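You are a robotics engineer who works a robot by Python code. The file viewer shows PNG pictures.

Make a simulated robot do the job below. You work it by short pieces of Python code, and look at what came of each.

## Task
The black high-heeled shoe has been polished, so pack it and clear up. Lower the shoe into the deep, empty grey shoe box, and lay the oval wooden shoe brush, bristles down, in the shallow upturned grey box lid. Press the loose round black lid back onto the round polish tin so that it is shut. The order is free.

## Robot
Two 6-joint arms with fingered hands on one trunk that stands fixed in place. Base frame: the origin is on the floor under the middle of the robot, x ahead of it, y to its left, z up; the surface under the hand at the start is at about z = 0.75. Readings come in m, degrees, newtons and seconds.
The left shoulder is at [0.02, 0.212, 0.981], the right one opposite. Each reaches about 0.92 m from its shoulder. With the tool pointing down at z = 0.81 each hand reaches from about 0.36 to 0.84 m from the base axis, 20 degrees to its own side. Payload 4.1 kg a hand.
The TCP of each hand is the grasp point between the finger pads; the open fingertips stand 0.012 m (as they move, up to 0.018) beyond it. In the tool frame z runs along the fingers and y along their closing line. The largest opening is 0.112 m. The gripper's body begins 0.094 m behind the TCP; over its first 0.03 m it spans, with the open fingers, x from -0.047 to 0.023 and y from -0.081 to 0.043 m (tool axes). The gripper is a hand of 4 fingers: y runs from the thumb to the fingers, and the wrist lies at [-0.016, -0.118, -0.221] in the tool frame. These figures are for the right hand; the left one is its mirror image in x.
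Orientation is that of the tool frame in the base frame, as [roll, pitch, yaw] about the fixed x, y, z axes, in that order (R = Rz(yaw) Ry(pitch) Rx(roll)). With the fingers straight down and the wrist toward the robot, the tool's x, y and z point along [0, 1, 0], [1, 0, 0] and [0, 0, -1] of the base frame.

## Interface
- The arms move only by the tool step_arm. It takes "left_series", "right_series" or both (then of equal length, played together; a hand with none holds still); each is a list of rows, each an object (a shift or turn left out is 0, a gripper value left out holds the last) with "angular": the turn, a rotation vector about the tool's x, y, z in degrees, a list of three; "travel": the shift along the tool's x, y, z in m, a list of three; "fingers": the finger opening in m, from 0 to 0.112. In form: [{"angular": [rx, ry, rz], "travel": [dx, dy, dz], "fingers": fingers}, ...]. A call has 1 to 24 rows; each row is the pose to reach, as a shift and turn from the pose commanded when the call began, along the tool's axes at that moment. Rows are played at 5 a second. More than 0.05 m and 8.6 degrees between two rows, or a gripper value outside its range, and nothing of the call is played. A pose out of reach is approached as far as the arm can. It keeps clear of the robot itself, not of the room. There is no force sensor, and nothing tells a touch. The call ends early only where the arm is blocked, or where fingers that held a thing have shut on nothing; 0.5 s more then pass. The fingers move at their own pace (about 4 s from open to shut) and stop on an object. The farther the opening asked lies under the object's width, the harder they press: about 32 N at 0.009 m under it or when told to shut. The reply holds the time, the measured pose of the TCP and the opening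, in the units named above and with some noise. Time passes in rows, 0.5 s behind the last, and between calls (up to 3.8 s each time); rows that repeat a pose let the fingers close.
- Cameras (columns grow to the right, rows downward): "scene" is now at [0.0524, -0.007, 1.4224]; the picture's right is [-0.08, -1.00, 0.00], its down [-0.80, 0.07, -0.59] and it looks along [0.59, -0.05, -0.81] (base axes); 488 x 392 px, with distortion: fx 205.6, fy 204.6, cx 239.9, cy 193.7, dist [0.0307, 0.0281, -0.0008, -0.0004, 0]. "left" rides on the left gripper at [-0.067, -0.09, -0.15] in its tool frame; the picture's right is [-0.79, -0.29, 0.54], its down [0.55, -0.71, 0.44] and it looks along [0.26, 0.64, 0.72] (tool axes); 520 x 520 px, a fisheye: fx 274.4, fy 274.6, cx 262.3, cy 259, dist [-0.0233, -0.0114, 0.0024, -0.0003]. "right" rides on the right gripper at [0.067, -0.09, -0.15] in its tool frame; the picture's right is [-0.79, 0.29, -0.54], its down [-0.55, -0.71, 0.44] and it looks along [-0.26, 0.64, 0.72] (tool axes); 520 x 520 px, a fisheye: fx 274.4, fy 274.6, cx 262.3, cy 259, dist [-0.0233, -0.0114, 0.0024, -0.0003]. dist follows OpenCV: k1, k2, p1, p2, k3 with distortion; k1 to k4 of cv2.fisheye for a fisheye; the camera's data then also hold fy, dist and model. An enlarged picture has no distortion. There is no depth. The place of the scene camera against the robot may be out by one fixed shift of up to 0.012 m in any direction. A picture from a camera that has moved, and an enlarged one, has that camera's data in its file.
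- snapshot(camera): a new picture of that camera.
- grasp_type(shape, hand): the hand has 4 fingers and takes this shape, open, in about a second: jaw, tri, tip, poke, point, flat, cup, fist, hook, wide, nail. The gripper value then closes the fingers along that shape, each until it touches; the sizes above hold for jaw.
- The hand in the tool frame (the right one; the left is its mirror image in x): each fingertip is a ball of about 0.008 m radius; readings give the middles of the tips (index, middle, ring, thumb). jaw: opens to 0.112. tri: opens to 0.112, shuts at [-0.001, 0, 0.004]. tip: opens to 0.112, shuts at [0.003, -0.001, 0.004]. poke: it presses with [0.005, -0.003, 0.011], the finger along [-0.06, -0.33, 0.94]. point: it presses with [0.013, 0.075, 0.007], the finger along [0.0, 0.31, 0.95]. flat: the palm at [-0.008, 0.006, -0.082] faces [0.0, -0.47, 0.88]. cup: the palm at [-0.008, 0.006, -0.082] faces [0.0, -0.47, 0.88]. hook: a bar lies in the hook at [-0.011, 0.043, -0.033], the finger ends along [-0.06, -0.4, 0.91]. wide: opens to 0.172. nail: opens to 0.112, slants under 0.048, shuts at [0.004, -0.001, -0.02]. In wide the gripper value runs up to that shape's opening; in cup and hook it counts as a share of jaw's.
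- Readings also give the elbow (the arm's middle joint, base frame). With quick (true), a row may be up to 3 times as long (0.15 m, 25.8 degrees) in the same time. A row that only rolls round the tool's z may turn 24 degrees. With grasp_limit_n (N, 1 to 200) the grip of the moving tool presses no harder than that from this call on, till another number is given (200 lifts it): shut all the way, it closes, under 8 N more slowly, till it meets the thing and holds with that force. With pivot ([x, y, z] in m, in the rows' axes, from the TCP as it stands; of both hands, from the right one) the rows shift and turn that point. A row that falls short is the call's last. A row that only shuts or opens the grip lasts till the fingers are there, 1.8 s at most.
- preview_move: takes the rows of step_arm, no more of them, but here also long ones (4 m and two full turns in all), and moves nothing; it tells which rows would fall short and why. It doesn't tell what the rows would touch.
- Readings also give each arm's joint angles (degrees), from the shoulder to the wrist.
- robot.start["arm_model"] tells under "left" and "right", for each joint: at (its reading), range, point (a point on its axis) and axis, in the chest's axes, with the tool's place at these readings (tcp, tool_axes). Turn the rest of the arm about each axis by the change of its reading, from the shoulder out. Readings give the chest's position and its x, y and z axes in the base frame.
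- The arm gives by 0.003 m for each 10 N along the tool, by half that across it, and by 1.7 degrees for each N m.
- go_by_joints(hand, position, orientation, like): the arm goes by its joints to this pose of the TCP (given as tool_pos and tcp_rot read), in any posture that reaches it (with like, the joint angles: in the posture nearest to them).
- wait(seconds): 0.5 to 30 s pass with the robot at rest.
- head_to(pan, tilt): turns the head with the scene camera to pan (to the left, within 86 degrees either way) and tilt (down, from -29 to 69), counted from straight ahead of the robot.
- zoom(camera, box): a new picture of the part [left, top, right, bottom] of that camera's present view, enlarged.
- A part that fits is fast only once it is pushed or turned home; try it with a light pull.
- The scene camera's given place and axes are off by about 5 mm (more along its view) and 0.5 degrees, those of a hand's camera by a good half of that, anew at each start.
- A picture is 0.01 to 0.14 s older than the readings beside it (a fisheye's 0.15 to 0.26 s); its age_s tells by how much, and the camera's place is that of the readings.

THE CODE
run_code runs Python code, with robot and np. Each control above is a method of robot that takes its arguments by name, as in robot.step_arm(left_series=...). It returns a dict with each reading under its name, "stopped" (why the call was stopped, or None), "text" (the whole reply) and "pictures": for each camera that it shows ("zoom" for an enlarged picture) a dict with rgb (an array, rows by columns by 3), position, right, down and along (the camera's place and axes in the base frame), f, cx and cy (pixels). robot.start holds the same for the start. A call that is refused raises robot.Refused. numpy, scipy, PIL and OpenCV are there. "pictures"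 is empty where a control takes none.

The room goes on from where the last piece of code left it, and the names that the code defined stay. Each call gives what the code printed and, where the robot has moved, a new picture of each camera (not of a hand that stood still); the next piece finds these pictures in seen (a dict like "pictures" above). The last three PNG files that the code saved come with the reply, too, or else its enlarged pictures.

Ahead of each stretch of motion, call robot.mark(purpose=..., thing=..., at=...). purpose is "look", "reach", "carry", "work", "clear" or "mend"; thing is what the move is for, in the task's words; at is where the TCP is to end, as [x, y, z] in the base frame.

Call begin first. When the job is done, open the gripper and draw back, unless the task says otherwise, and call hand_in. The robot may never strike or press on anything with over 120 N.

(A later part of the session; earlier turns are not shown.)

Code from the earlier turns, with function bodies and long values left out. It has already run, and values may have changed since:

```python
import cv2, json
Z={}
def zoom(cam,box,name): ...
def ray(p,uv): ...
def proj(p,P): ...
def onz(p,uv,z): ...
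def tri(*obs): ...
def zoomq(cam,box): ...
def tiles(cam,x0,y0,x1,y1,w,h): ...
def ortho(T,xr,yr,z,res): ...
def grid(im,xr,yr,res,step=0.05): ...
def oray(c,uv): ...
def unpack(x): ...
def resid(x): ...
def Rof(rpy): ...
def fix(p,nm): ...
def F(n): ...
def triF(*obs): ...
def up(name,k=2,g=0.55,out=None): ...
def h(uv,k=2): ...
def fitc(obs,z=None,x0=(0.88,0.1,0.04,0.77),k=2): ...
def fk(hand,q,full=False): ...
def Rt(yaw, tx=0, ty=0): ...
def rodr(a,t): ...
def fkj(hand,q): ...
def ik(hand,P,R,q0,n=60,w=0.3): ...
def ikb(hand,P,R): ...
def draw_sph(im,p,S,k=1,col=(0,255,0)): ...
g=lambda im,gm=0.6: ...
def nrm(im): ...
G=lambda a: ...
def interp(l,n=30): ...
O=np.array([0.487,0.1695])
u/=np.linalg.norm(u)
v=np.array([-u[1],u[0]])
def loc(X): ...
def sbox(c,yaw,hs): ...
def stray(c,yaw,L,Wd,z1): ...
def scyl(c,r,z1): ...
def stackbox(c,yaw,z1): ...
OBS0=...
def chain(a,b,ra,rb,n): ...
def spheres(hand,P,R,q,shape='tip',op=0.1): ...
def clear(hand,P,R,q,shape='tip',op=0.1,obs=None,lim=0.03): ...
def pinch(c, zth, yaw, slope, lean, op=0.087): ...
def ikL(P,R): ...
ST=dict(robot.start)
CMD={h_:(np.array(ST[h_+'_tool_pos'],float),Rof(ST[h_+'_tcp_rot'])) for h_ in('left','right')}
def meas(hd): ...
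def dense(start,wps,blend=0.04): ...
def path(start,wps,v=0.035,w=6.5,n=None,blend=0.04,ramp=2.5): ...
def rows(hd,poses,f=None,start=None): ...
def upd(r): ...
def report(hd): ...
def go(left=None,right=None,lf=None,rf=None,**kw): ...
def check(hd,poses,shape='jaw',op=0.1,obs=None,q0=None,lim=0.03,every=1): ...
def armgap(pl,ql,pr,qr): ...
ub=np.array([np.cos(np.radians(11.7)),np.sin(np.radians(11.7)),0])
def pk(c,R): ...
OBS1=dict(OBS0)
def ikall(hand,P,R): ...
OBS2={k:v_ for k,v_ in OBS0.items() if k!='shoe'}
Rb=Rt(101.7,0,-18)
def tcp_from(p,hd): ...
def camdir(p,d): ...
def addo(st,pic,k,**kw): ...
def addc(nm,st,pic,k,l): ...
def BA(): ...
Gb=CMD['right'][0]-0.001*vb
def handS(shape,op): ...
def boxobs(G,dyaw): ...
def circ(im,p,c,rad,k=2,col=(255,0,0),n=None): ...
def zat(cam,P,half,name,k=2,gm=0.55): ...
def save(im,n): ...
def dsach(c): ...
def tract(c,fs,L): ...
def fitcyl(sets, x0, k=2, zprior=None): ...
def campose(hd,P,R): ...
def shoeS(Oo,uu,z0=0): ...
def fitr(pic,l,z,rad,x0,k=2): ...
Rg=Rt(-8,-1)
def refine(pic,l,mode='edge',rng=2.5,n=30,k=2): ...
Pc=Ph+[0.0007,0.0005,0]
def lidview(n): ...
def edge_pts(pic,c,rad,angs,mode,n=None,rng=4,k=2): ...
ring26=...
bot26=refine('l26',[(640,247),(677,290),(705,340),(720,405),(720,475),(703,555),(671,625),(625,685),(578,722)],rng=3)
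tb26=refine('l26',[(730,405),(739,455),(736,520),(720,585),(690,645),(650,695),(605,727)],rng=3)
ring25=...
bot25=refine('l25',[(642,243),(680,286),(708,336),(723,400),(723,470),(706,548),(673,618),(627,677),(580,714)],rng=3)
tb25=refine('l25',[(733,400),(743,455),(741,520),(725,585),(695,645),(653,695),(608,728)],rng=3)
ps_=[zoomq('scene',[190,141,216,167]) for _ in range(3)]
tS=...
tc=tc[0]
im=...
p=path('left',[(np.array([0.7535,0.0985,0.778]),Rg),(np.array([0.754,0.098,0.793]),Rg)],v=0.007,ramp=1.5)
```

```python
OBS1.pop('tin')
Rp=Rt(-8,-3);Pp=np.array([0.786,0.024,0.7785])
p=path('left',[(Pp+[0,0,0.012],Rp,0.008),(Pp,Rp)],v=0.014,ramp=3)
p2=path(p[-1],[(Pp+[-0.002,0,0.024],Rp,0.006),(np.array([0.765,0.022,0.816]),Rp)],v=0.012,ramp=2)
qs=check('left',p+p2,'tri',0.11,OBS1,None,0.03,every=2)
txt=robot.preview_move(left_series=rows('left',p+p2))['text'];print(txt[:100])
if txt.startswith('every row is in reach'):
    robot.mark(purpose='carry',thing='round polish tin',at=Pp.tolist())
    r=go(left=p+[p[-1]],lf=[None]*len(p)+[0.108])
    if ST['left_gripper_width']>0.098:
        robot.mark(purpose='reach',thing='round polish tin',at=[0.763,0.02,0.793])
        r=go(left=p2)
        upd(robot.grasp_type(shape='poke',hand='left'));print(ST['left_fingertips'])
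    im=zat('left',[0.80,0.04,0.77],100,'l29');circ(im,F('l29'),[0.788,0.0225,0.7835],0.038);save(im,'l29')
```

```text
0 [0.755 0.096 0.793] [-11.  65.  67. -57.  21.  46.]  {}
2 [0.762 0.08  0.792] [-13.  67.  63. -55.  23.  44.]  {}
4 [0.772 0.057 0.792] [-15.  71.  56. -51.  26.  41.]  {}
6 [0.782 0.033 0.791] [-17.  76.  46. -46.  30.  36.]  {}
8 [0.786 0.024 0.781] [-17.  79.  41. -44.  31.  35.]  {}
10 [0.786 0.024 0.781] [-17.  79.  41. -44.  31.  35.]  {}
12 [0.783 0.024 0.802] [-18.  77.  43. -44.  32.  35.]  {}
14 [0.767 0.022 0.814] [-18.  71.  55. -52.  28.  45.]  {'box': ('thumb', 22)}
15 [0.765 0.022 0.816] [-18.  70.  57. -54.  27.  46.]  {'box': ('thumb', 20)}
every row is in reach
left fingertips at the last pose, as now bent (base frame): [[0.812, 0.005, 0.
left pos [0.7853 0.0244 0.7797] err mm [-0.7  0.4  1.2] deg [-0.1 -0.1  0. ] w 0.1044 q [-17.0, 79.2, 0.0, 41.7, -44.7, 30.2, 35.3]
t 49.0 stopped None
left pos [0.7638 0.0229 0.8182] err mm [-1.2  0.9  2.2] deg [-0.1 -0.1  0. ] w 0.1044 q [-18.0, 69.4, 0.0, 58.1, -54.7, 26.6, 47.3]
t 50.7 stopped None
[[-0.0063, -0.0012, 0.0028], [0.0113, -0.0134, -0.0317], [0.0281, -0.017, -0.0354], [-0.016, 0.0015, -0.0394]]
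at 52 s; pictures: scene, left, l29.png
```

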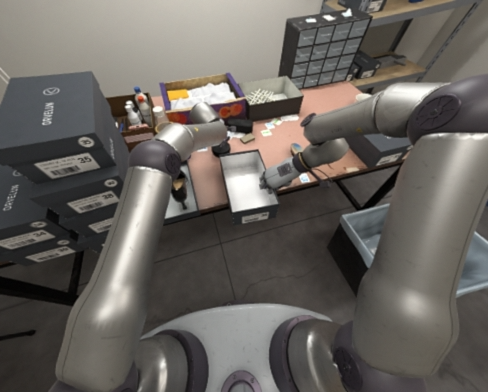

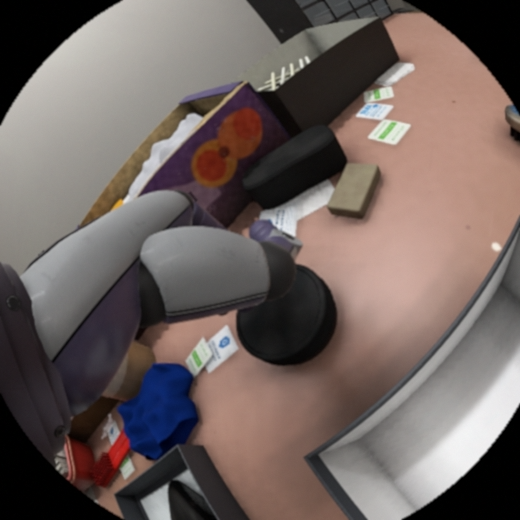

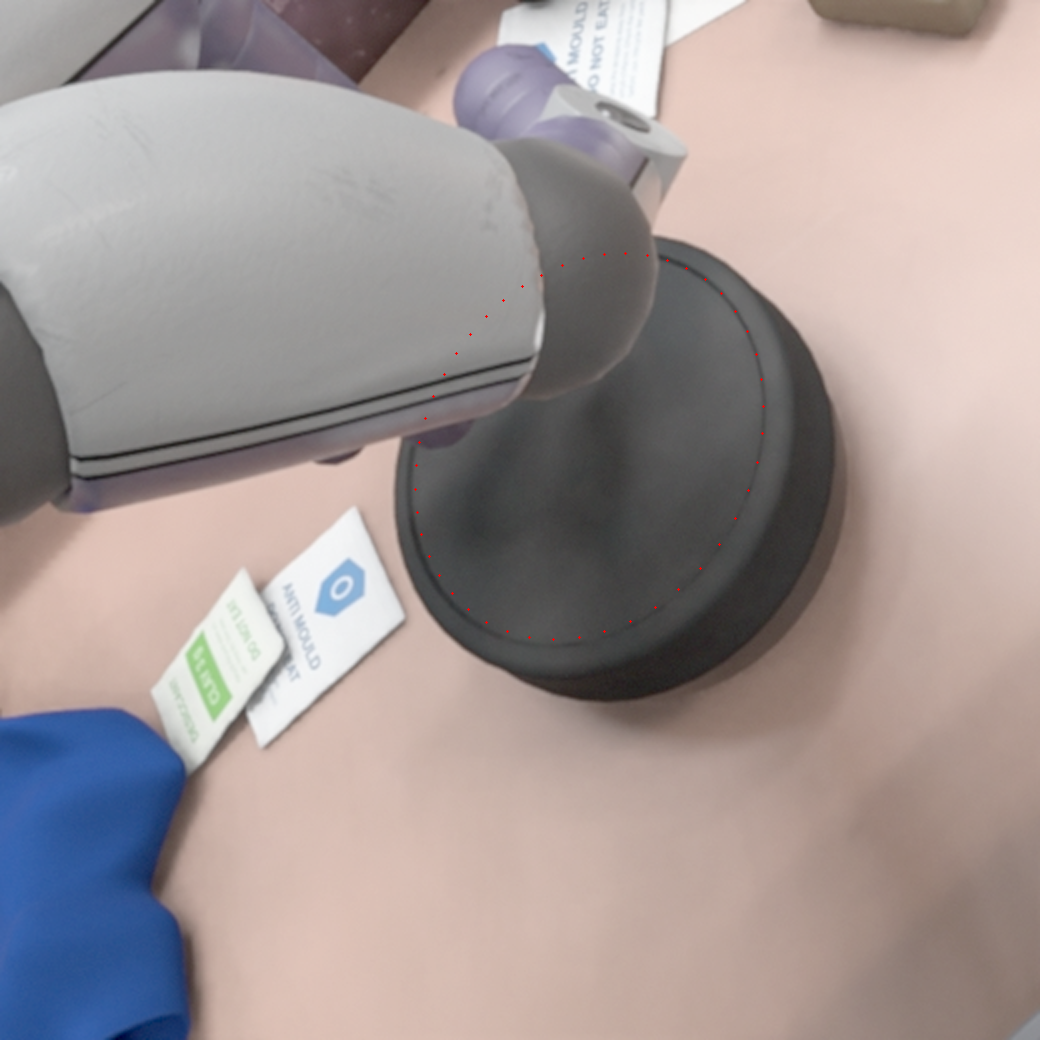

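```python
print('sachets',[onz(F('l29'),h(uv),0.751).round(3) for uv in((355,506),(405,620),(262,748),(244,567),(150,692),(190,775))])
Rs_=Rt(103,0,-18);Gs=np.array([*(O+0.052*u-0.0025*v),0.828]);Gs2=np.array([0.6587,-0.0143,0.827])-0.045*ub
Rbr=Rt(-76,0,10);Gbr=np.array([0.718,-0.331,0.779]);Rb2=Rt(12,0,10);Gb2=np.array([0.56,0.218,0.781])
UP=np.array([0,0,1.])
segs=[path((Gb,Rb),[(Gb+0.08*UP,Rb),(Gs+0.1*UP,Rs_),(Gs,Rs_)]),
path((Gs,Rs_),[(Gs+0.12*UP,Rs_),(Gs2+0.12*UP,Rs_),(Gs2,Rs_)]),
path((Gs2,Rs_),[(Gs2+0.1*UP,Rs_),(np.array([0.66,-0.18,0.95]),Rt(14,0,0)),(Gbr+0.07*UP,Rbr),(Gbr,Rbr)],w=8),
path((Gbr,Rbr),[(Gbr+[-0.03,0.03,0.17],Rbr),(np.array([0.6,-0.03,0.96]),Rt(-20,0,10)),(Gb2+[0,-0.03,0.16],Rb2),(Gb2,Rb2)])]
q0=[-6,53,0,68,25,52,-117];RP=[]
for sg in segs:
    qs=check('right',sg,'tri',0.08,OBS2,q0,0.04,every=3);q0=qs[-1];RP+=list(zip(sg,qs));print()
SR=[spheres('right',*p_,q,'jaw') for p_,q in RP];CR=np.vstack([s_[1] for s_ in SR]);rR=np.concatenate([s_[2] for s_ in SR])
for P,R in(((0.72,0.2,1.12),Rt(0,-20)),((0.70,0.27,1.2),Rt(0,-20)),((0.62,0.3,1.22),Rt(0,-10)),((0.55,0.33,1.23),Rt(0,-10)),((0.62,0.36,1.25),Rt(5,-20))):
    P=np.array(P);q,e=ik('left',P,R,[-16,41,0,92,-86,26,82],n=100);N,C,rr=spheres('left',P,R,q,'poke',0)
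    D=np.linalg.norm(C[:,None]-CR[None],axis=2)-rr[:,None]-rR[None];print(P,q.round(0),round(e,4),N[D.min(1).argmin()],D.min().round(3),clear('left',P,R,q,'poke',0,OBS0,0.08))
```

```text
sachets [array([0.835, 0.091, 0.751]), array([0.8  , 0.088, 0.751]), array([0.797, 0.134, 0.751]), array([0.843, 0.126, 0.751]), array([0.83 , 0.163, 0.751]), array([0.803, 0.155, 0.751])]
0 [ 0.617 -0.104  0.828] [  -6.   52.   68.   24.   53. -116.]  {'box': ('f2', 20)}
3 [ 0.61  -0.08   0.902] [ -11.   47.   66.   22.   58. -108.]  {}
6 [0.584 0.014 0.913] [ -21.   47.   71.   21.   50. -100.]  {}
9 [0.558 0.108 0.921] [-31.  50.  70.  20.  45. -91.]  {}
12 [0.538 0.179 0.887] [-36.  57.  69.  20.  39. -87.]  {}
15 [0.538 0.179 0.828] [-35.  61.  71.  24.  34. -94.]  {'boxlid': ('thumb', 30)}

0 [0.538 0.179 0.835] [-35.  60.  71.  23.  34. -93.]  {'boxlid': ('thumb', 37)}
3 [0.539 0.177 0.923] [-37.  55.  66.  18.  44. -84.]  {}
6 [0.57  0.093 0.948] [-30.  50.  64.  18.  51. -90.]  {}
9 [ 0.606 -0.001  0.945] [-20.  49.  60.  19.  60. -98.]  {}
12 [ 0.615 -0.023  0.854] [ -15.   54.   65.   23.   52. -108.]  {'box': ('thumb', 23)}
14 [ 0.615 -0.023  0.827] [ -14.   56.   66.   24.   49. -111.]  {'box': ('thumb', 17)}

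0 [ 0.615 -0.023  0.834] [ -14.   55.   66.   24.   50. -110.]  {'box': ('thumb', 19)}
3 [ 0.617 -0.033  0.919] [-16.  49.  63.  20.  56. -99.]  {}
6 [ 0.629 -0.074  0.934] [-14.  43.  70.  16.  44. -78.]  {}
9 [ 0.641 -0.113  0.94 ] [-14.  40.  78.   5.  32. -49.]  {}
12 [ 0.652 -0.153  0.945] [-13.  37.  84. -19.  25.  -8.]  {}
15 [ 0.666 -0.196  0.937] [ -9.  37.  91. -50.  24.  40.]  {}
18 [ 0.681 -0.236  0.913] [ -6.  39.  94. -78.  29.  84.]  {}
21 [ 0.696 -0.273  0.888] [ -5.  44.  90. -81.  40. 106.]  {}
24 [ 0.711 -0.312  0.86 ] [ -4.  52.  78. -74.  53. 118.]  {}
27 [ 0.718 -0.331  0.786] [ -1.  61.  71. -74.  55. 128.]  {}
28 [ 0.718 -0.331  0.779] [ -0.  62.  72. -75.  55. 129.]  {}

0 [ 0.717 -0.33   0.786] [ -1.  61.  72. -75.  55. 128.]  {}
3 [ 0.702 -0.315  0.872] [ -6.  53.  74. -69.  60. 123.]  {}
6 [ 0.678 -0.269  0.95 ] [-12.  45.  79. -65.  63. 117.]  {}
9 [ 0.648 -0.178  0.954] [-19.  39.  94. -70.  53. 116.]  {}
12 [ 0.619 -0.087  0.958] [-25.  36. 102. -74.  43. 111.]  {}
15 [0.593 0.01  0.957] [-32.  38. 103. -73.  36. 103.]  {}
18 [0.574 0.11  0.948] [-38.  45.  97. -68.  31.  92.]  {}
21 [0.56  0.194 0.908] [-42.  53.  90. -67.  25.  86.]  {'stack': ('cam', 29)}
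24 [0.56  0.213 0.808] [-37.  63.  93. -98.  21. 116.]  {'stack': ('cam', 16)}
26 [0.56  0.218 0.781] [ -36.   66.   92. -105.   21.  122.]  {'stack': ('cam', 11), 'boxlid': ('f2', 38)}

[0.72 0.2  1.12] [-15.  32.   0.  77. -59.  27.  47.] 0.0 hub 0.017 {}
[0.7  0.27 1.2 ] [-13.  30.   0.  57. -34.  42.  17.] 0.0 cam 0.119 {}
[0.62 0.3  1.22] [-14.  24.   0.  55. -28.  59.  10.] 0.0 cam 0.158 {'stack': ('f0', 72)}
[0.55 0.33 1.23] [-13.  11.   0.  71. -28.  56.  10.] 0.0 f0 0.168 {'stack': ('f0', 78)}
[0.62 0.36 1.25] [ -9.  17.   0.  63. -32.  46.  13.] 0.0 cam 0.196 {}
at 52 s; pictures: none, as the robot has not moved
```

```python
xr=(0.77,0.87);yr=(0.06,0.18);res=0.0002
save(np.hstack([grid(g(ortho([F(n)],xr,yr,0.751,res),0.8),xr,yr,res,0.02) for n in('l1','l12','l29')]),'a')
def hd_(pic,a,b,z=0.751):
    A,B=onz(F(pic),h(a),z),onz(F(pic),h(b),z);return round(np.degrees(np.arctan2(*(B-A)[1::-1])),1)
print('anti short',hd_('l12',(627,858),(517,699)),hd_('l29',(405,620),(355,506)))
print('anti long',hd_('l12',(627,858),(492,1035)),hd_('l11',(665,748),(571,876)),hd_('l29',(405,620),(262,748)))
print('clay long',hd_('l9',(523,712),(417,913)),hd_('l29',(286,648),(190,775)),hd_('l9',(414,655),(305,845)),hd_('l29',(244,567),(150,692)))
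```

```text
anti short 27.2 4.1
anti long 119.6 117.5 94.0
clay long 127.9 107.9 126.4 108.5
at 52 s; pictures: a.png
```

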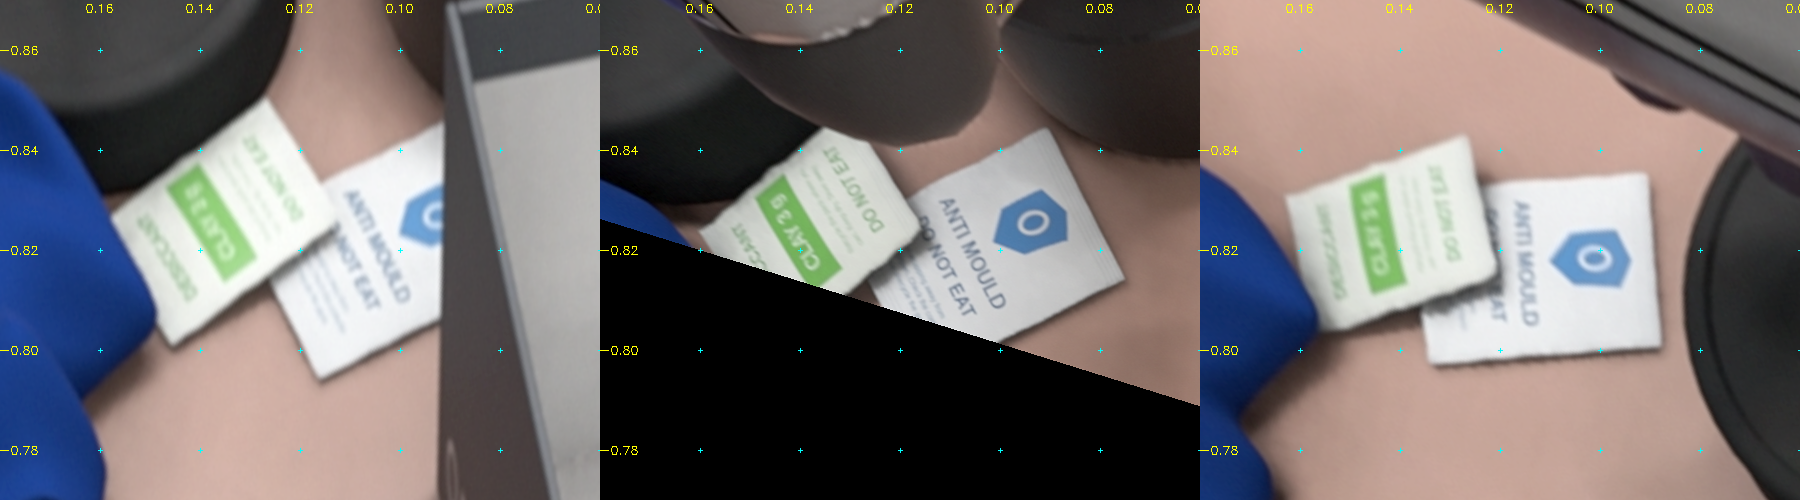

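```python
TIP=np.array([-0.006,-0.0005,0.0034])
off=np.array([0.019,0.004]);RL=[Rt(-8,-3),Rt(-3,-14),Rt(0,-20)]
wl=[pk((*(np.array(c)-off),z),R) for c,z,R in zip([(0.7875,0.023),(0.84,0.034),(0.866,0.051)],(0.7888,0.788,0.7878),RL)]
pA=path('left',[wl[0]],v=0.009,ramp=2);pB=path(wl[0],wl[1:],v=0.011,blend=0.012)
qs=check('left',pA+pB,'poke',0,OBS1,None,0.03,every=3)
robot.mark(purpose='work',thing='round polish tin',at=wl[-1][0].tolist())
r=go(left=pA+pB);print(ST['left_fingertips'][0],fkj('left',ST['left_joint angles'])[0]-CMD['left'][0])
im=zat('left',[0.85,0.06,0.77],115,'l30');circ(im,F('l30'),[0.866,0.051,0.7835],0.038);save(im,'l30')
```

```text
0 [0.765 0.022 0.814] [-18.  70.  57. -54.  27.  46.]  {}
3 [0.769 0.025 0.794] [-17.  72.  56. -55.  26.  47.]  {}
6 [0.777 0.027 0.792] [-16.  73.  56. -61.  24.  52.]  {}
9 [0.805 0.033 0.792] [-14.  75.  56. -80.  21.  71.]  {}
12 [0.832 0.043 0.791] [-11.  77.  52. -99.  20.  89.]  {}
15 [0.846 0.053 0.791] [  -9.   79.   50. -108.   20.   97.]  {}
left pos [0.8445 0.0524 0.7942] err mm [-1.8 -0.6  3. ] deg [-0.1  0.  -0.3] w 0.0 q [-9.4, 78.7, 0.0, 50.4, -108.5, 19.4, 97.7]
t 56.0 stopped None
[-0.0053, 0.0018, 0.0041] [-0.0007 -0.0004  0.003 ]
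at 56 s; pictures: scene, left, l30.png
```

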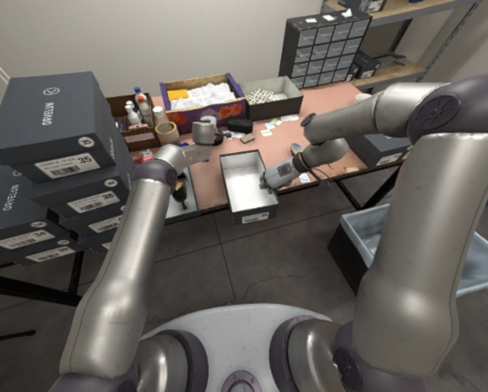

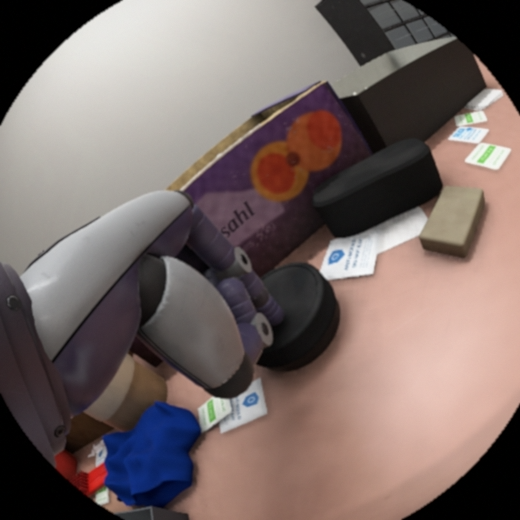

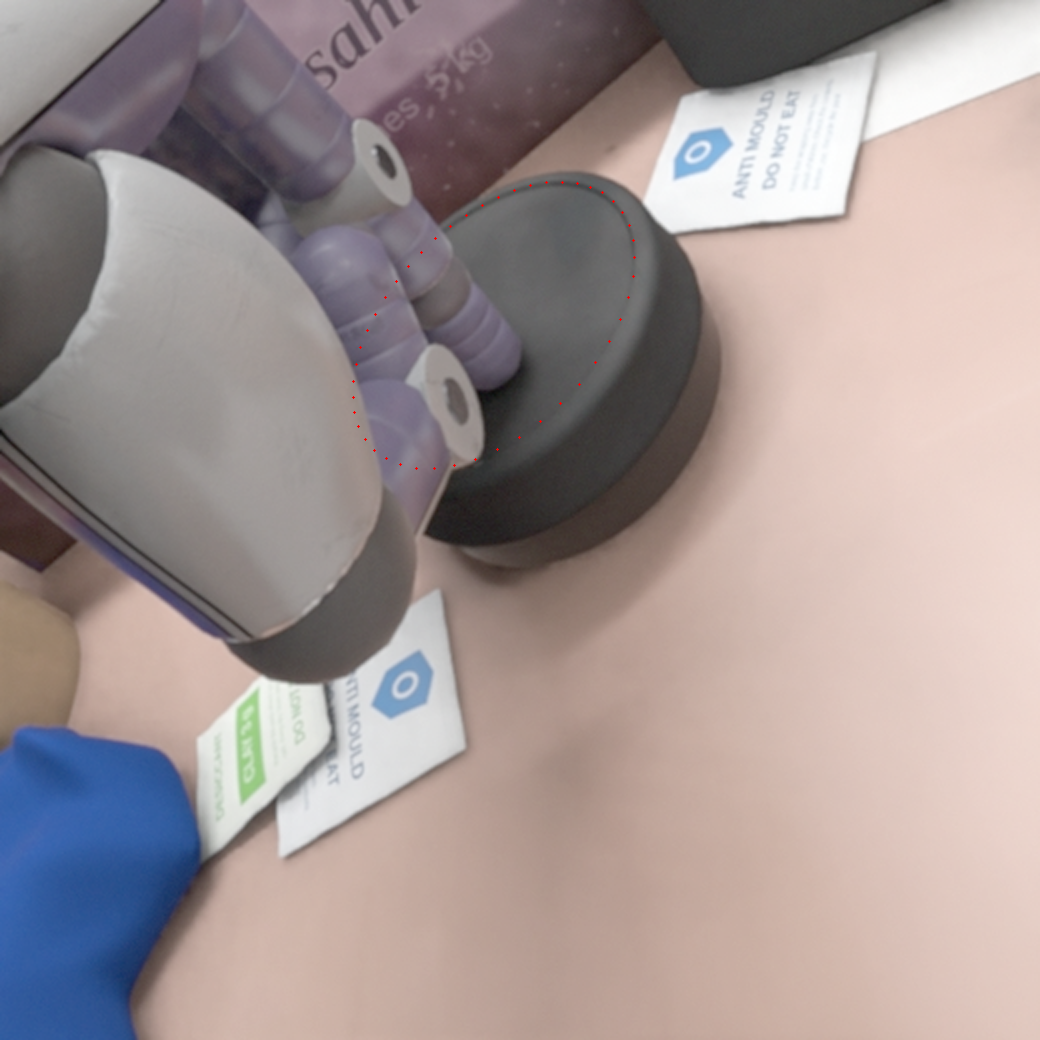

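```python
print('sachet',hd_('l30',(467,749),(440,590)),hd_('l30',(467,749),(280,857)))
P0,R0=CMD['left']
pL=path('left',[(P0+[-0.003,0,0.04],R0,0.02),(np.array([0.74,0.10,1.0]),Rt(0,-18),0.08),(np.array([0.68,0.26,1.2]),Rt(0,-15))],v=0.032,ramp=3)
Gb1=Gb-0.01*ub;Rb1=Rt(101.7+4,0,-18)
pR=[CMD['right']]*5+path('right',[(Gb1,Rb1)],v=0.014,ramp=3)
print(len(pL),len(pR))
qs=check('left',pL,'poke',0,OBS1,None,0.05,every=2)
qr=check('right',pR,'jaw',0,OBS1,None,0.0,every=30)
print(min(armgap(*a)[2] for a in zip(pL,qs,pR,qr)))
mn=min(min([a[1] for k,a in clear('left',*p,q,'poke',0,OBS1 if i<7 else OBS0).items()]+[30]) for i,(p,q) in enumerate(zip(pL,qs)));print(mn)
if mn>=18:
    robot.mark(purpose='carry',thing='deep grey shoe box',at=Gb1.tolist())
    r=go(left=pL,right=pR)
    Z['s31']=zoomq('scene',[165,115,285,215]);save(up('s31',3,0.6),'s31')
```

```text
sachet 4.9 94.0
19 17
0 [0.846 0.053 0.796] [ -10.   79.   50. -107.   20.   96.]  {'stack': ('upper', 36), 'box': ('hub', 48)}
2 [0.839 0.055 0.837] [ -11.   73.   55. -104.   21.   94.]  {'stack': ('upper', 38)}
4 [0.807 0.069 0.89 ] [ -12.   62.   69. -108.   22.  100.]  {'stack': ('upper', 41)}
6 [0.776 0.084 0.942] [ -13.   52.   79. -105.   23.   97.]  {'stack': ('fore', 39)}
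8 [0.748 0.105 0.994] [-15.  44.  84. -95.  24.  88.]  {}
10 [0.727 0.136 1.045] [-16.  38.  85. -80.  25.  72.]  {}
12 [0.712 0.174 1.093] [-16.  33.  80. -61.  29.  51.]  {}
14 [0.698 0.212 1.14 ] [-16.  30.  71. -45.  36.  33.]  {}
16 [0.685 0.247 1.184] [-15.  30.  59. -35.  46.  20.]  {}
18 [0.68 0.26 1.2 ] [-15.  30.  54. -32.  50.  16.]  {}
0 [ 0.494 -0.155  0.822] [  -1.   36.  100.   32.   40. -132.]  {'box': ('thumb', -5)}
16 [ 0.607 -0.106  0.822] [  -6.   53.   68.   24.   55. -120.]  {'box': ('thumb', -1)}
0.165
30
left pos [0.6788 0.2603 1.1981] err mm [-1.2  0.3 -1.9] deg [-0.1 -0.3 -0.2] w 0.0 q [-15.0, 29.7, 0.0, 55.2, -32.3, 49.0, 16.0]
right pos [ 0.6042 -0.1049  0.8216] err mm [-2.5  1.1 -0.2] deg [ 0.1 -0.1 -0.4] w 0.0 q [-5.6, 52.4, 0.0, 69.1, 24.7, 54.3, -120.6]
t 60.3 stopped None
at 60 s; pictures: scene, right, left, s31.png
```

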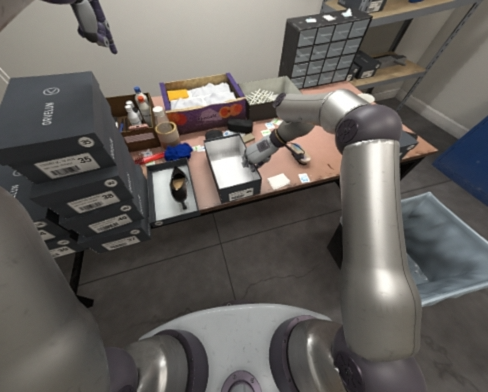

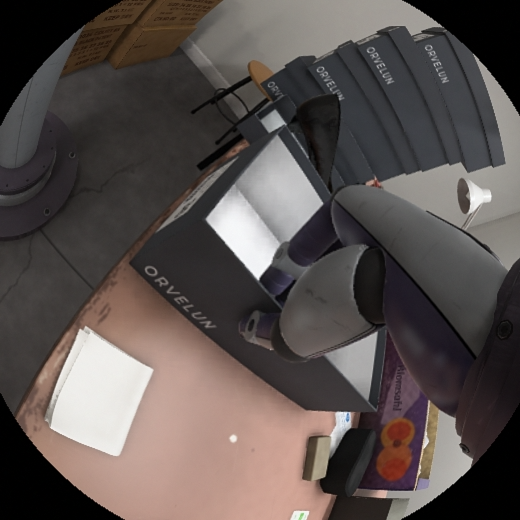

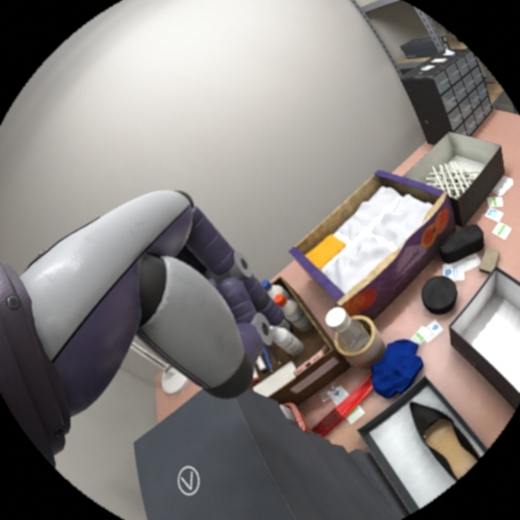

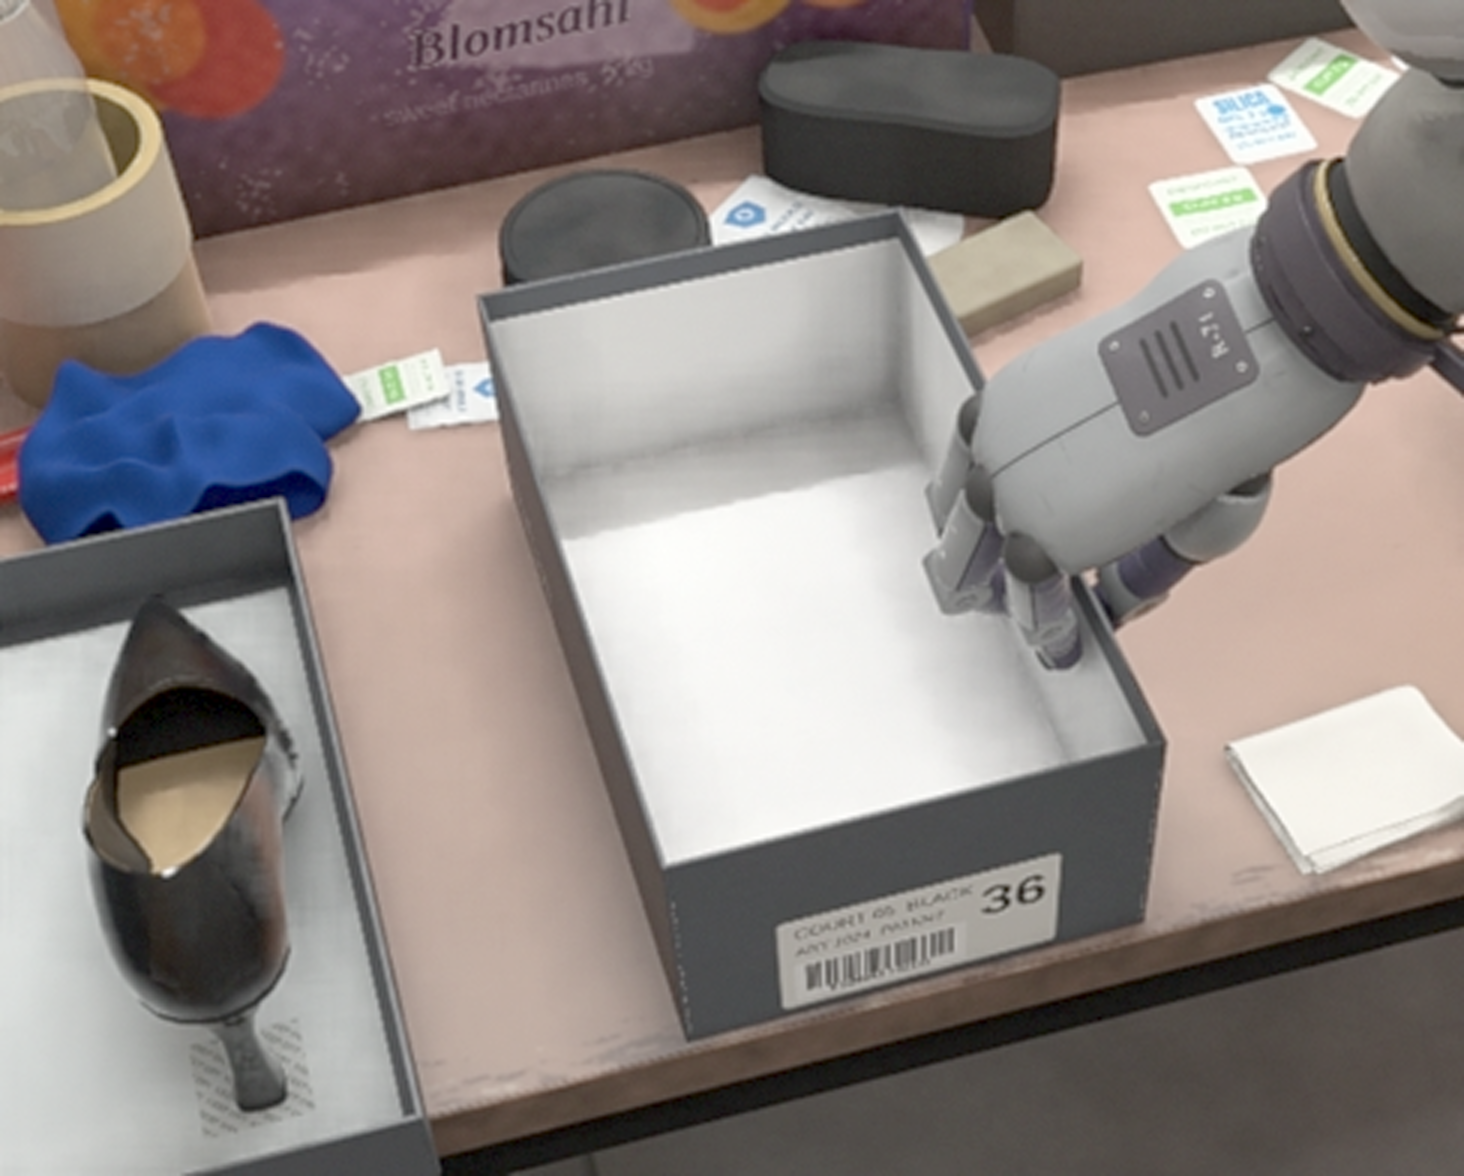

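```python
CMD['right']=(CMD['right'][0]+[-0.0016,0.0002,-0.0002],CMD['right'][1])
print('toe',triF(('s5',(218,68)),('l2',(142,90)),('r2',(350,190)))[0],'heel top',triF(('l8',h((632,762))),('s10',h((640,620),3)),('r8',h((921,188)))),'heel foot',onz(F('s10'),h((850,1090),3),0.753),onz(F('l8'),h((845,920)),0.753))
O=O+[0.001,0.0003]
Gs=np.array([*(O+0.052*u-0.002*v),0.827])
P0,R0=CMD['right']
robot.mark(purpose='clear',thing='deep grey shoe box',at=(P0+0.07*UP).tolist())
r=go(right=[(P0,R0)],rf=0.03)
p=path('right',[(P0+0.085*UP,R0,0.035),(Gs+0.085*UP,Rs_)],v=0.035,ramp=3)
_=check('right',p,'jaw',0.05,OBS0,None,0.03,every=2)
if ST['right_gripper_width']>0.02:
    robot.mark(purpose='reach',thing='black high-heeled shoe',at=Gs.tolist())
    r=go(right=p,rf=[0.03,0.03]+[0.105]*(len(p)-2))
    upd(robot.grasp_type(shape='tri',hand='right'));print(ST['right_fingertips']);report('right')
    im=zat('right',Gs,110,'r32');
    tips=np.array([[0.009,0.036,0.005],[-0.011,0.036,0.004],[0,-0.036,0.0037]])
    draw_sph(im,F('r32'),[(Gs+Rs_@t,0.008) for t in tips]+[(np.array([*(O+s_*u+w_*v),z_-0.001]),0.001) for s_,w_,z_ in((0.0611,0.0247,0.8377),(0.0755,0.0252,0.8261),(0.0187,-0.0233,0.87),(0.0486,-0.0285,0.8494),(0.0681,-0.0303,0.833),(-0.0137,0,0.886),(0.0568,-0.0305,0.809))],2);save(im,'r32')
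    Z['s32']=zoomq('scene',[195,125,275,205]);save(up('s32',3,0.6),'s32')
```

```text
toe [0.6992 0.2195 0.7613] heel top (array([0.4755, 0.1668, 0.8826]), array([0.001 , 0.001 , 0.0002])) heel foot [0.4793 0.167  0.753 ] [0.4796 0.1666 0.753 ]
right pos [ 0.6042 -0.105   0.8216] err mm [-0.9  0.8  0. ] deg [ 0.3 -0.  -0.3] w 0.0306 q [-5.6, 52.4, 0.0, 69.2, 24.7, 54.3, -120.6]
t 61.8 stopped None
0 [ 0.605 -0.106  0.827] [  -6.   52.   68.   24.   55. -120.]  {'box': ('thumb', 23)}
2 [ 0.605 -0.106  0.871] [  -8.   49.   66.   23.   59. -116.]  {'box': ('f0', 29)}
4 [ 0.595 -0.063  0.907] [ -13.   46.   68.   22.   58. -110.]  {}
6 [0.58  0.002 0.909] [ -20.   47.   71.   22.   52. -104.]  {}
8 [0.565 0.067 0.91 ] [-26.  49.  71.  21.  47. -98.]  {}
10 [0.55  0.131 0.911] [-33.  52.  70.  20.  44. -91.]  {'shoe': ('f0', 10)}
12 [0.54  0.174 0.912] [-37.  55.  67.  18.  43. -85.]  {'shoe': ('f0', 11)}
13 [0.539 0.18  0.912] [-37.  55.  66.  18.  42. -85.]  {'shoe': ('f0', 11)}
right pos [0.5375 0.1816 0.9135] err mm [-1.6  1.9  1.5] deg [-0.   0.2  0.4] w 0.1044 q [-37.1, 55.7, 0.0, 65.6, 18.2, 43.2, -84.9]
t 64.9 stopped None
[[0.0117, 0.0632, 0.0042], [-0.0112, 0.0637, 0.0037], [-0.027, -0.019, -0.0396], [0.0001, -0.0641, 0.002]]
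right pos [0.5375 0.1813 0.9137] err mm [-1.6  1.6  1.7] deg [ 0.1  0.1 -0.3] w 0.1069 q [-37.2, 55.5, 0.0, 66.0, 18.0, 42.6, -84.4]
at 66 s; pictures: scene, right, r32.png, s32.png
```

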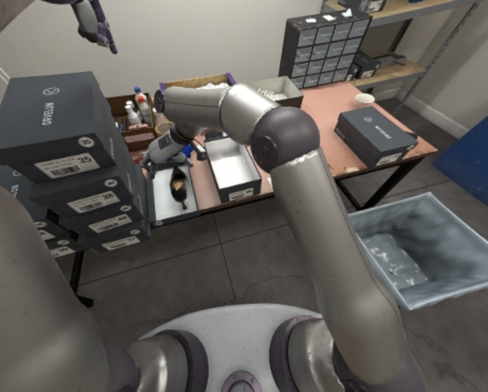

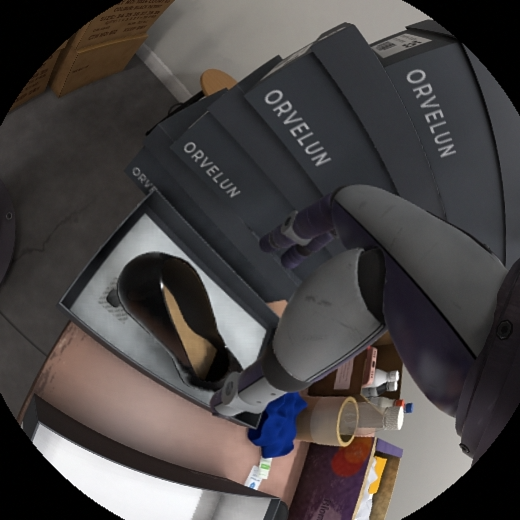

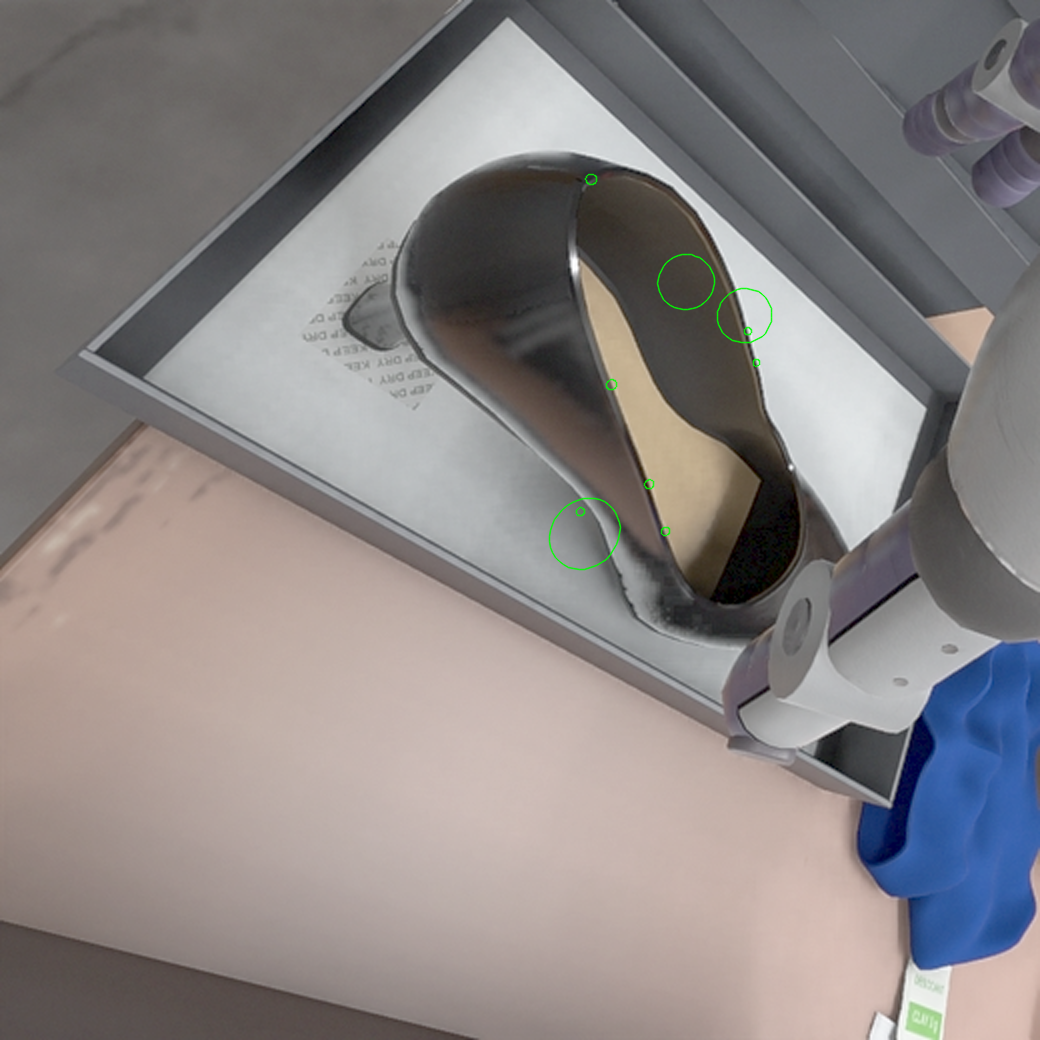

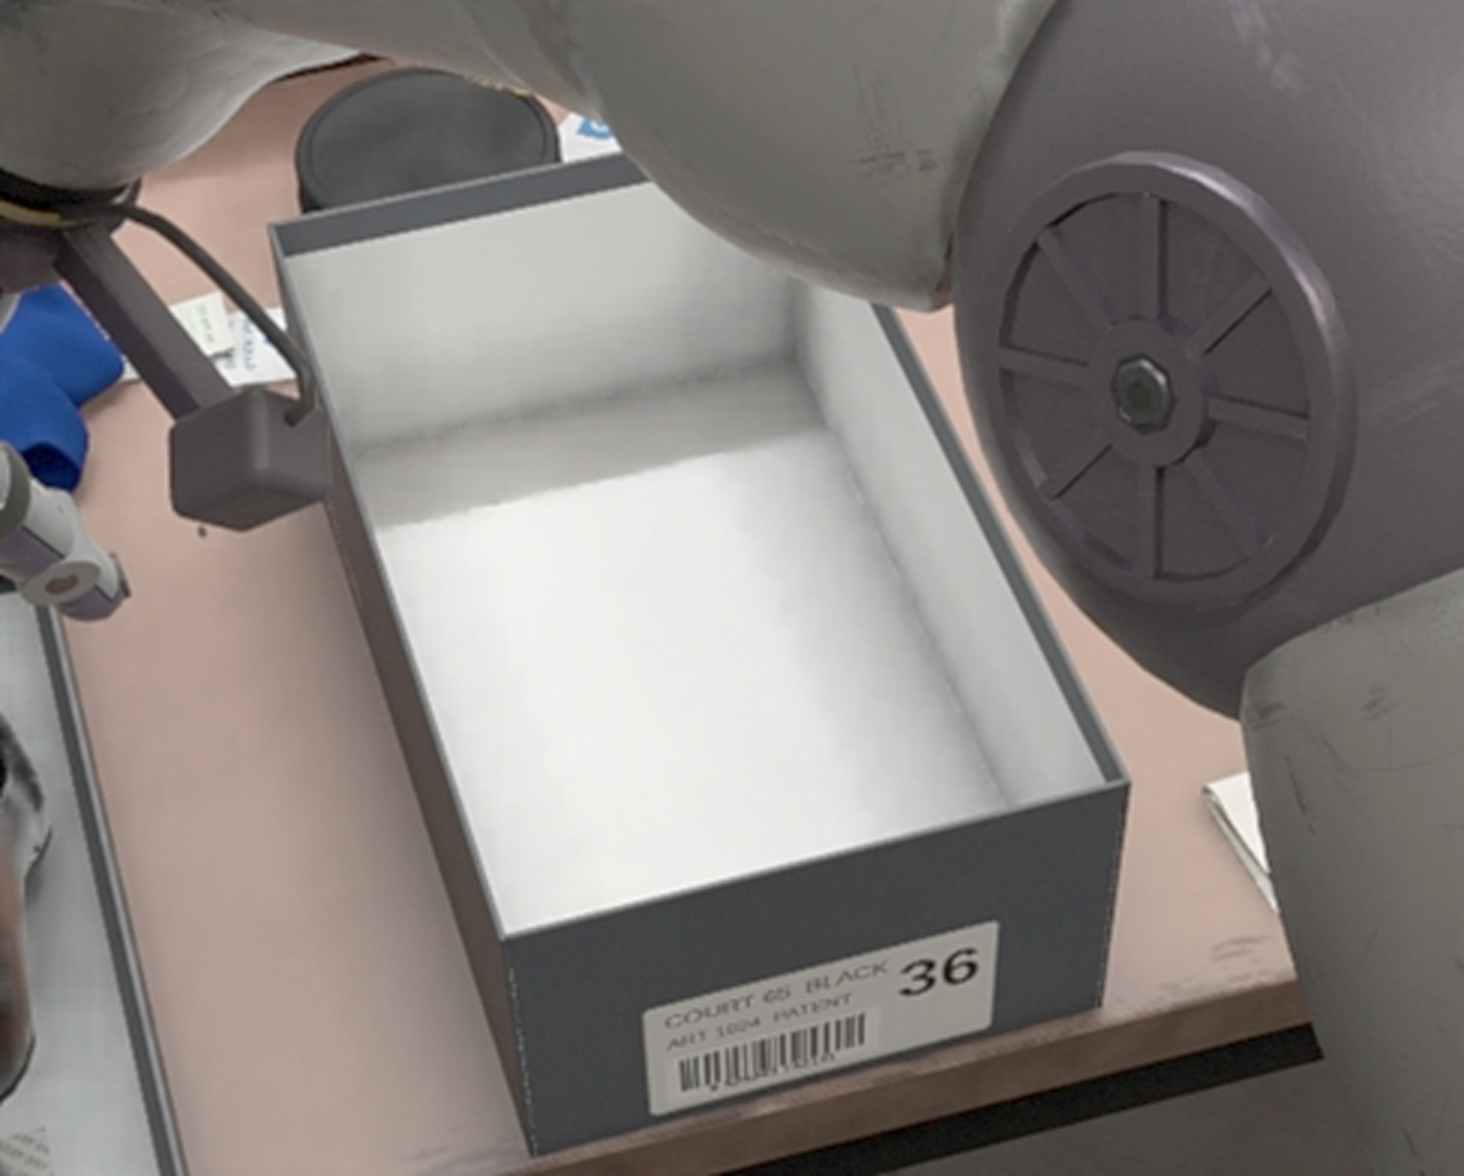

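```python
bx=np.array([onz(F('s32'),h(uv,3),0.8435) for uv in((268,223),(505,940),(1131,783))]);print(bx)
ub2=bx[0]-bx[1];ub2/=np.linalg.norm(ub2);bc=(bx[0]+bx[2])/2;print(bc,np.degrees(np.arctan2(ub2[1],ub2[0])))
print(fkj('right',ST['right_joint angles'])[0]-CMD['right'][0],tcp_from(Z['r32'],'right')[0]-CMD['right'][0])
Gs=Gs+[0.0005,-0.0012,0]
p=path('right',[(Gs,Rs_)],v=0.018,ramp=2.5)
r=go(right=p+[p[-1]],rf=[0.08]*len(p)+[0.04],grasp_limit_n=18)
print(ST['right_fingertips'])
save(zat('right',Gs,130,'r33'),'r33');Z['s33']=zoomq('scene',[145,145,215,220]);save(up('s33',2,0.6),'s33')
```

```text
[[ 0.7625  0.0907  0.8435]
 [ 0.4953  0.03    0.8435]
 [ 0.5305 -0.1261  0.8435]]
[ 0.6465 -0.0177  0.8435] 12.800126675478198
[0.0004 0.0007 0.0011] [-0.0006  0.0004  0.0017]
right pos [0.5379 0.1787 0.8273] err mm [-1.7  0.2  0.3] deg [-0.  0.  0.] w 0.0517 q [-34.5, 61.0, 0.0, 71.1, 23.7, 33.5, -93.8]
t 69.1 stopped None
[[0.0088, 0.0344, 0.0042], [-0.0116, 0.034, 0.004], [-0.0266, -0.0245, -0.0528], [0.0, -0.0344, 0.0039]]
at 69 s; pictures: scene, right, r33.png, s33.png
```

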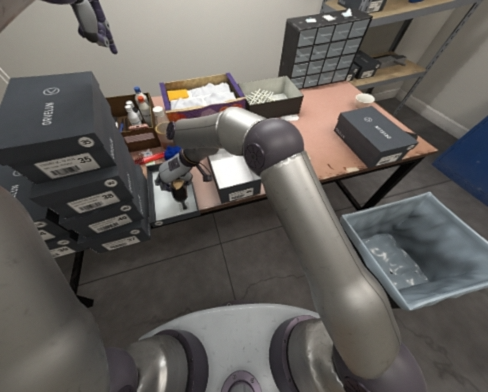

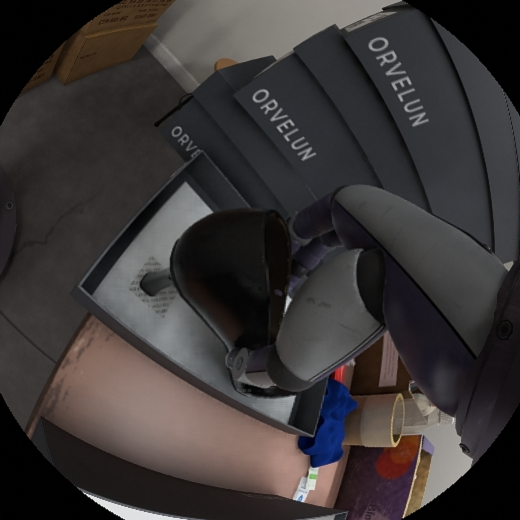

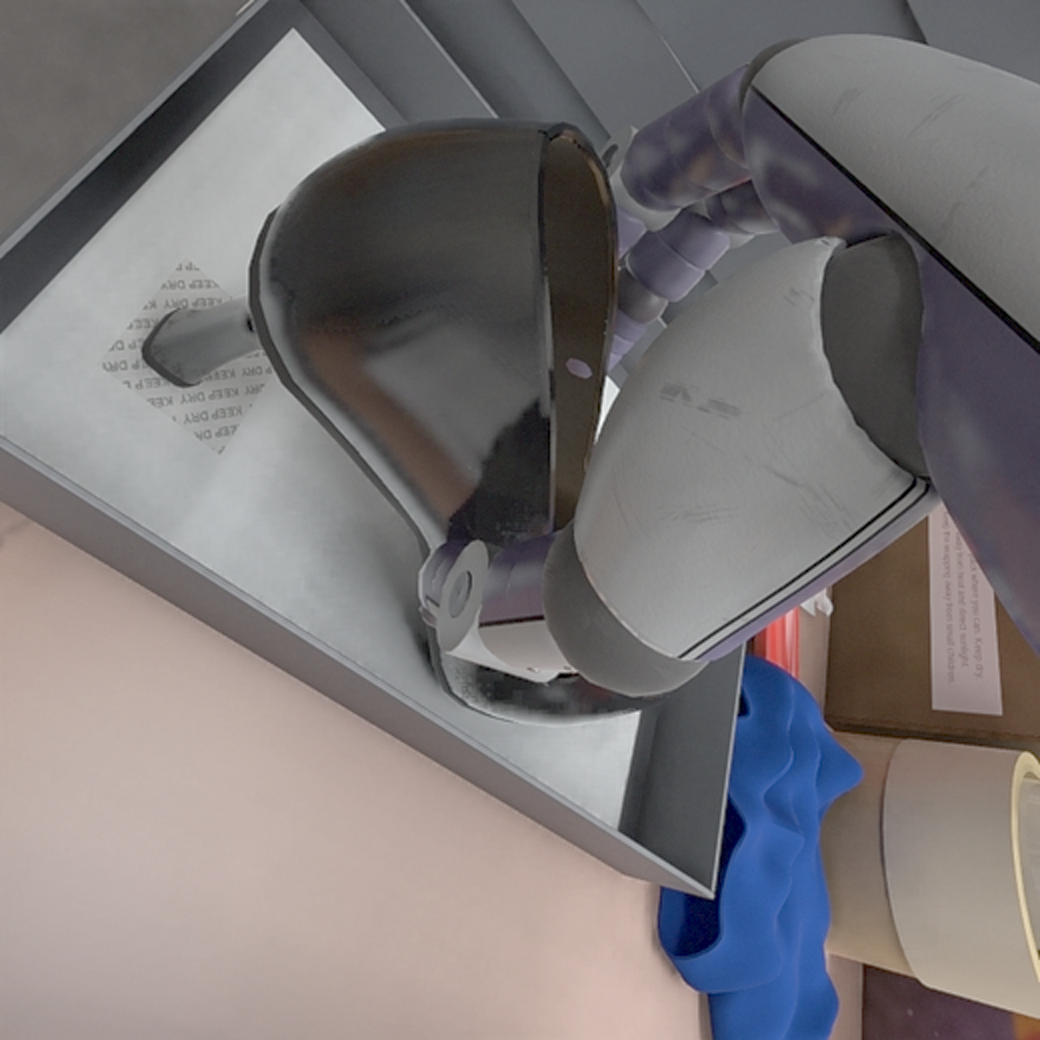

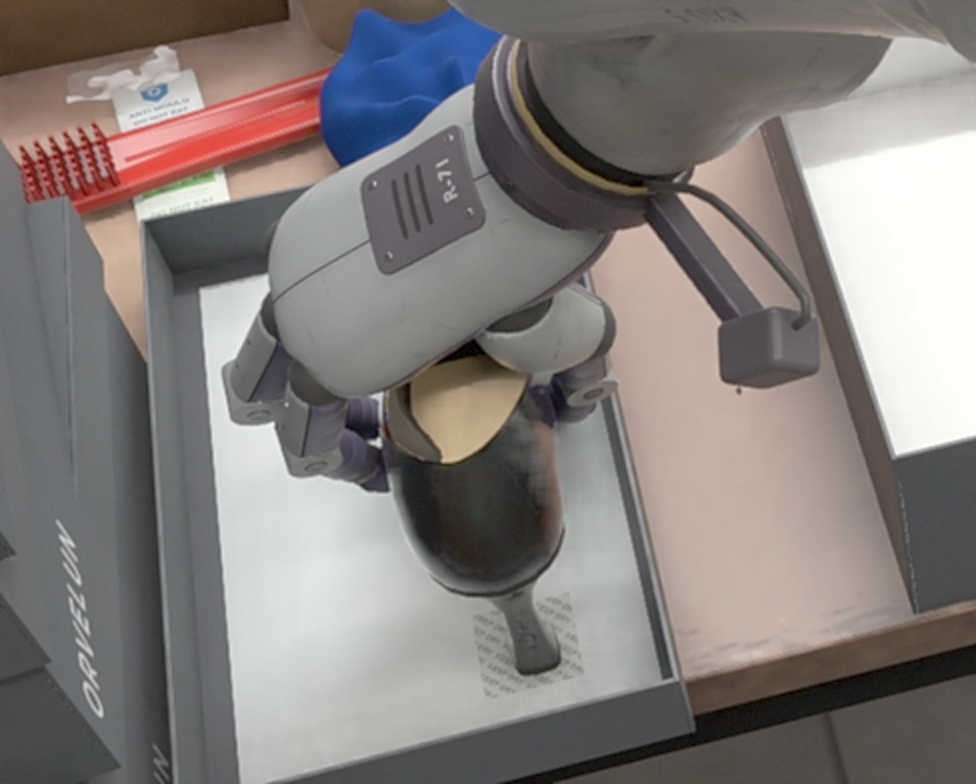

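```python
Gs2=np.array([bc[0],bc[1],Gs[2]])-0.045*ub2
robot.mark(purpose='carry',thing='black high-heeled shoe',at=Gs2.tolist())
Z['r33f']=robot.snapshot(camera='right')['pictures']['right']
Z['r34a']=zoomq('right',[110,180,370,440])
p=path('right',[(Gs+0.09*UP,Rs_),(Gs+0.122*UP+[0.005,-0.02,0],Rs_)],v=0.022,ramp=3)
r=go(right=p);print(ST['right_fingertips'])
Z['r34']=zoomq('right',[110,180,370,440]);save(np.hstack([up('r34a',1.5),up('r34',1.5)]),'r34')
save(zat('left',[0.6,0.19,0.9],75,'l34'),'l34')
```

```text
right pos [0.543  0.1576 0.9497] err mm [-1.6 -0.9  0.7] deg [ 0.1  0.2 -0.1] w 0.0497 q [-36.3, 52.0, 0.0, 64.6, 16.9, 47.6, -83.4]
t 71.3 stopped None
[[0.0088, 0.0344, 0.0042], [-0.0108, 0.0331, 0.0038], [-0.0273, -0.0235, -0.063], [-0.0004, -0.0349, 0.0034]]
at 71 s; pictures: scene, right, r34.png, l34.png
```

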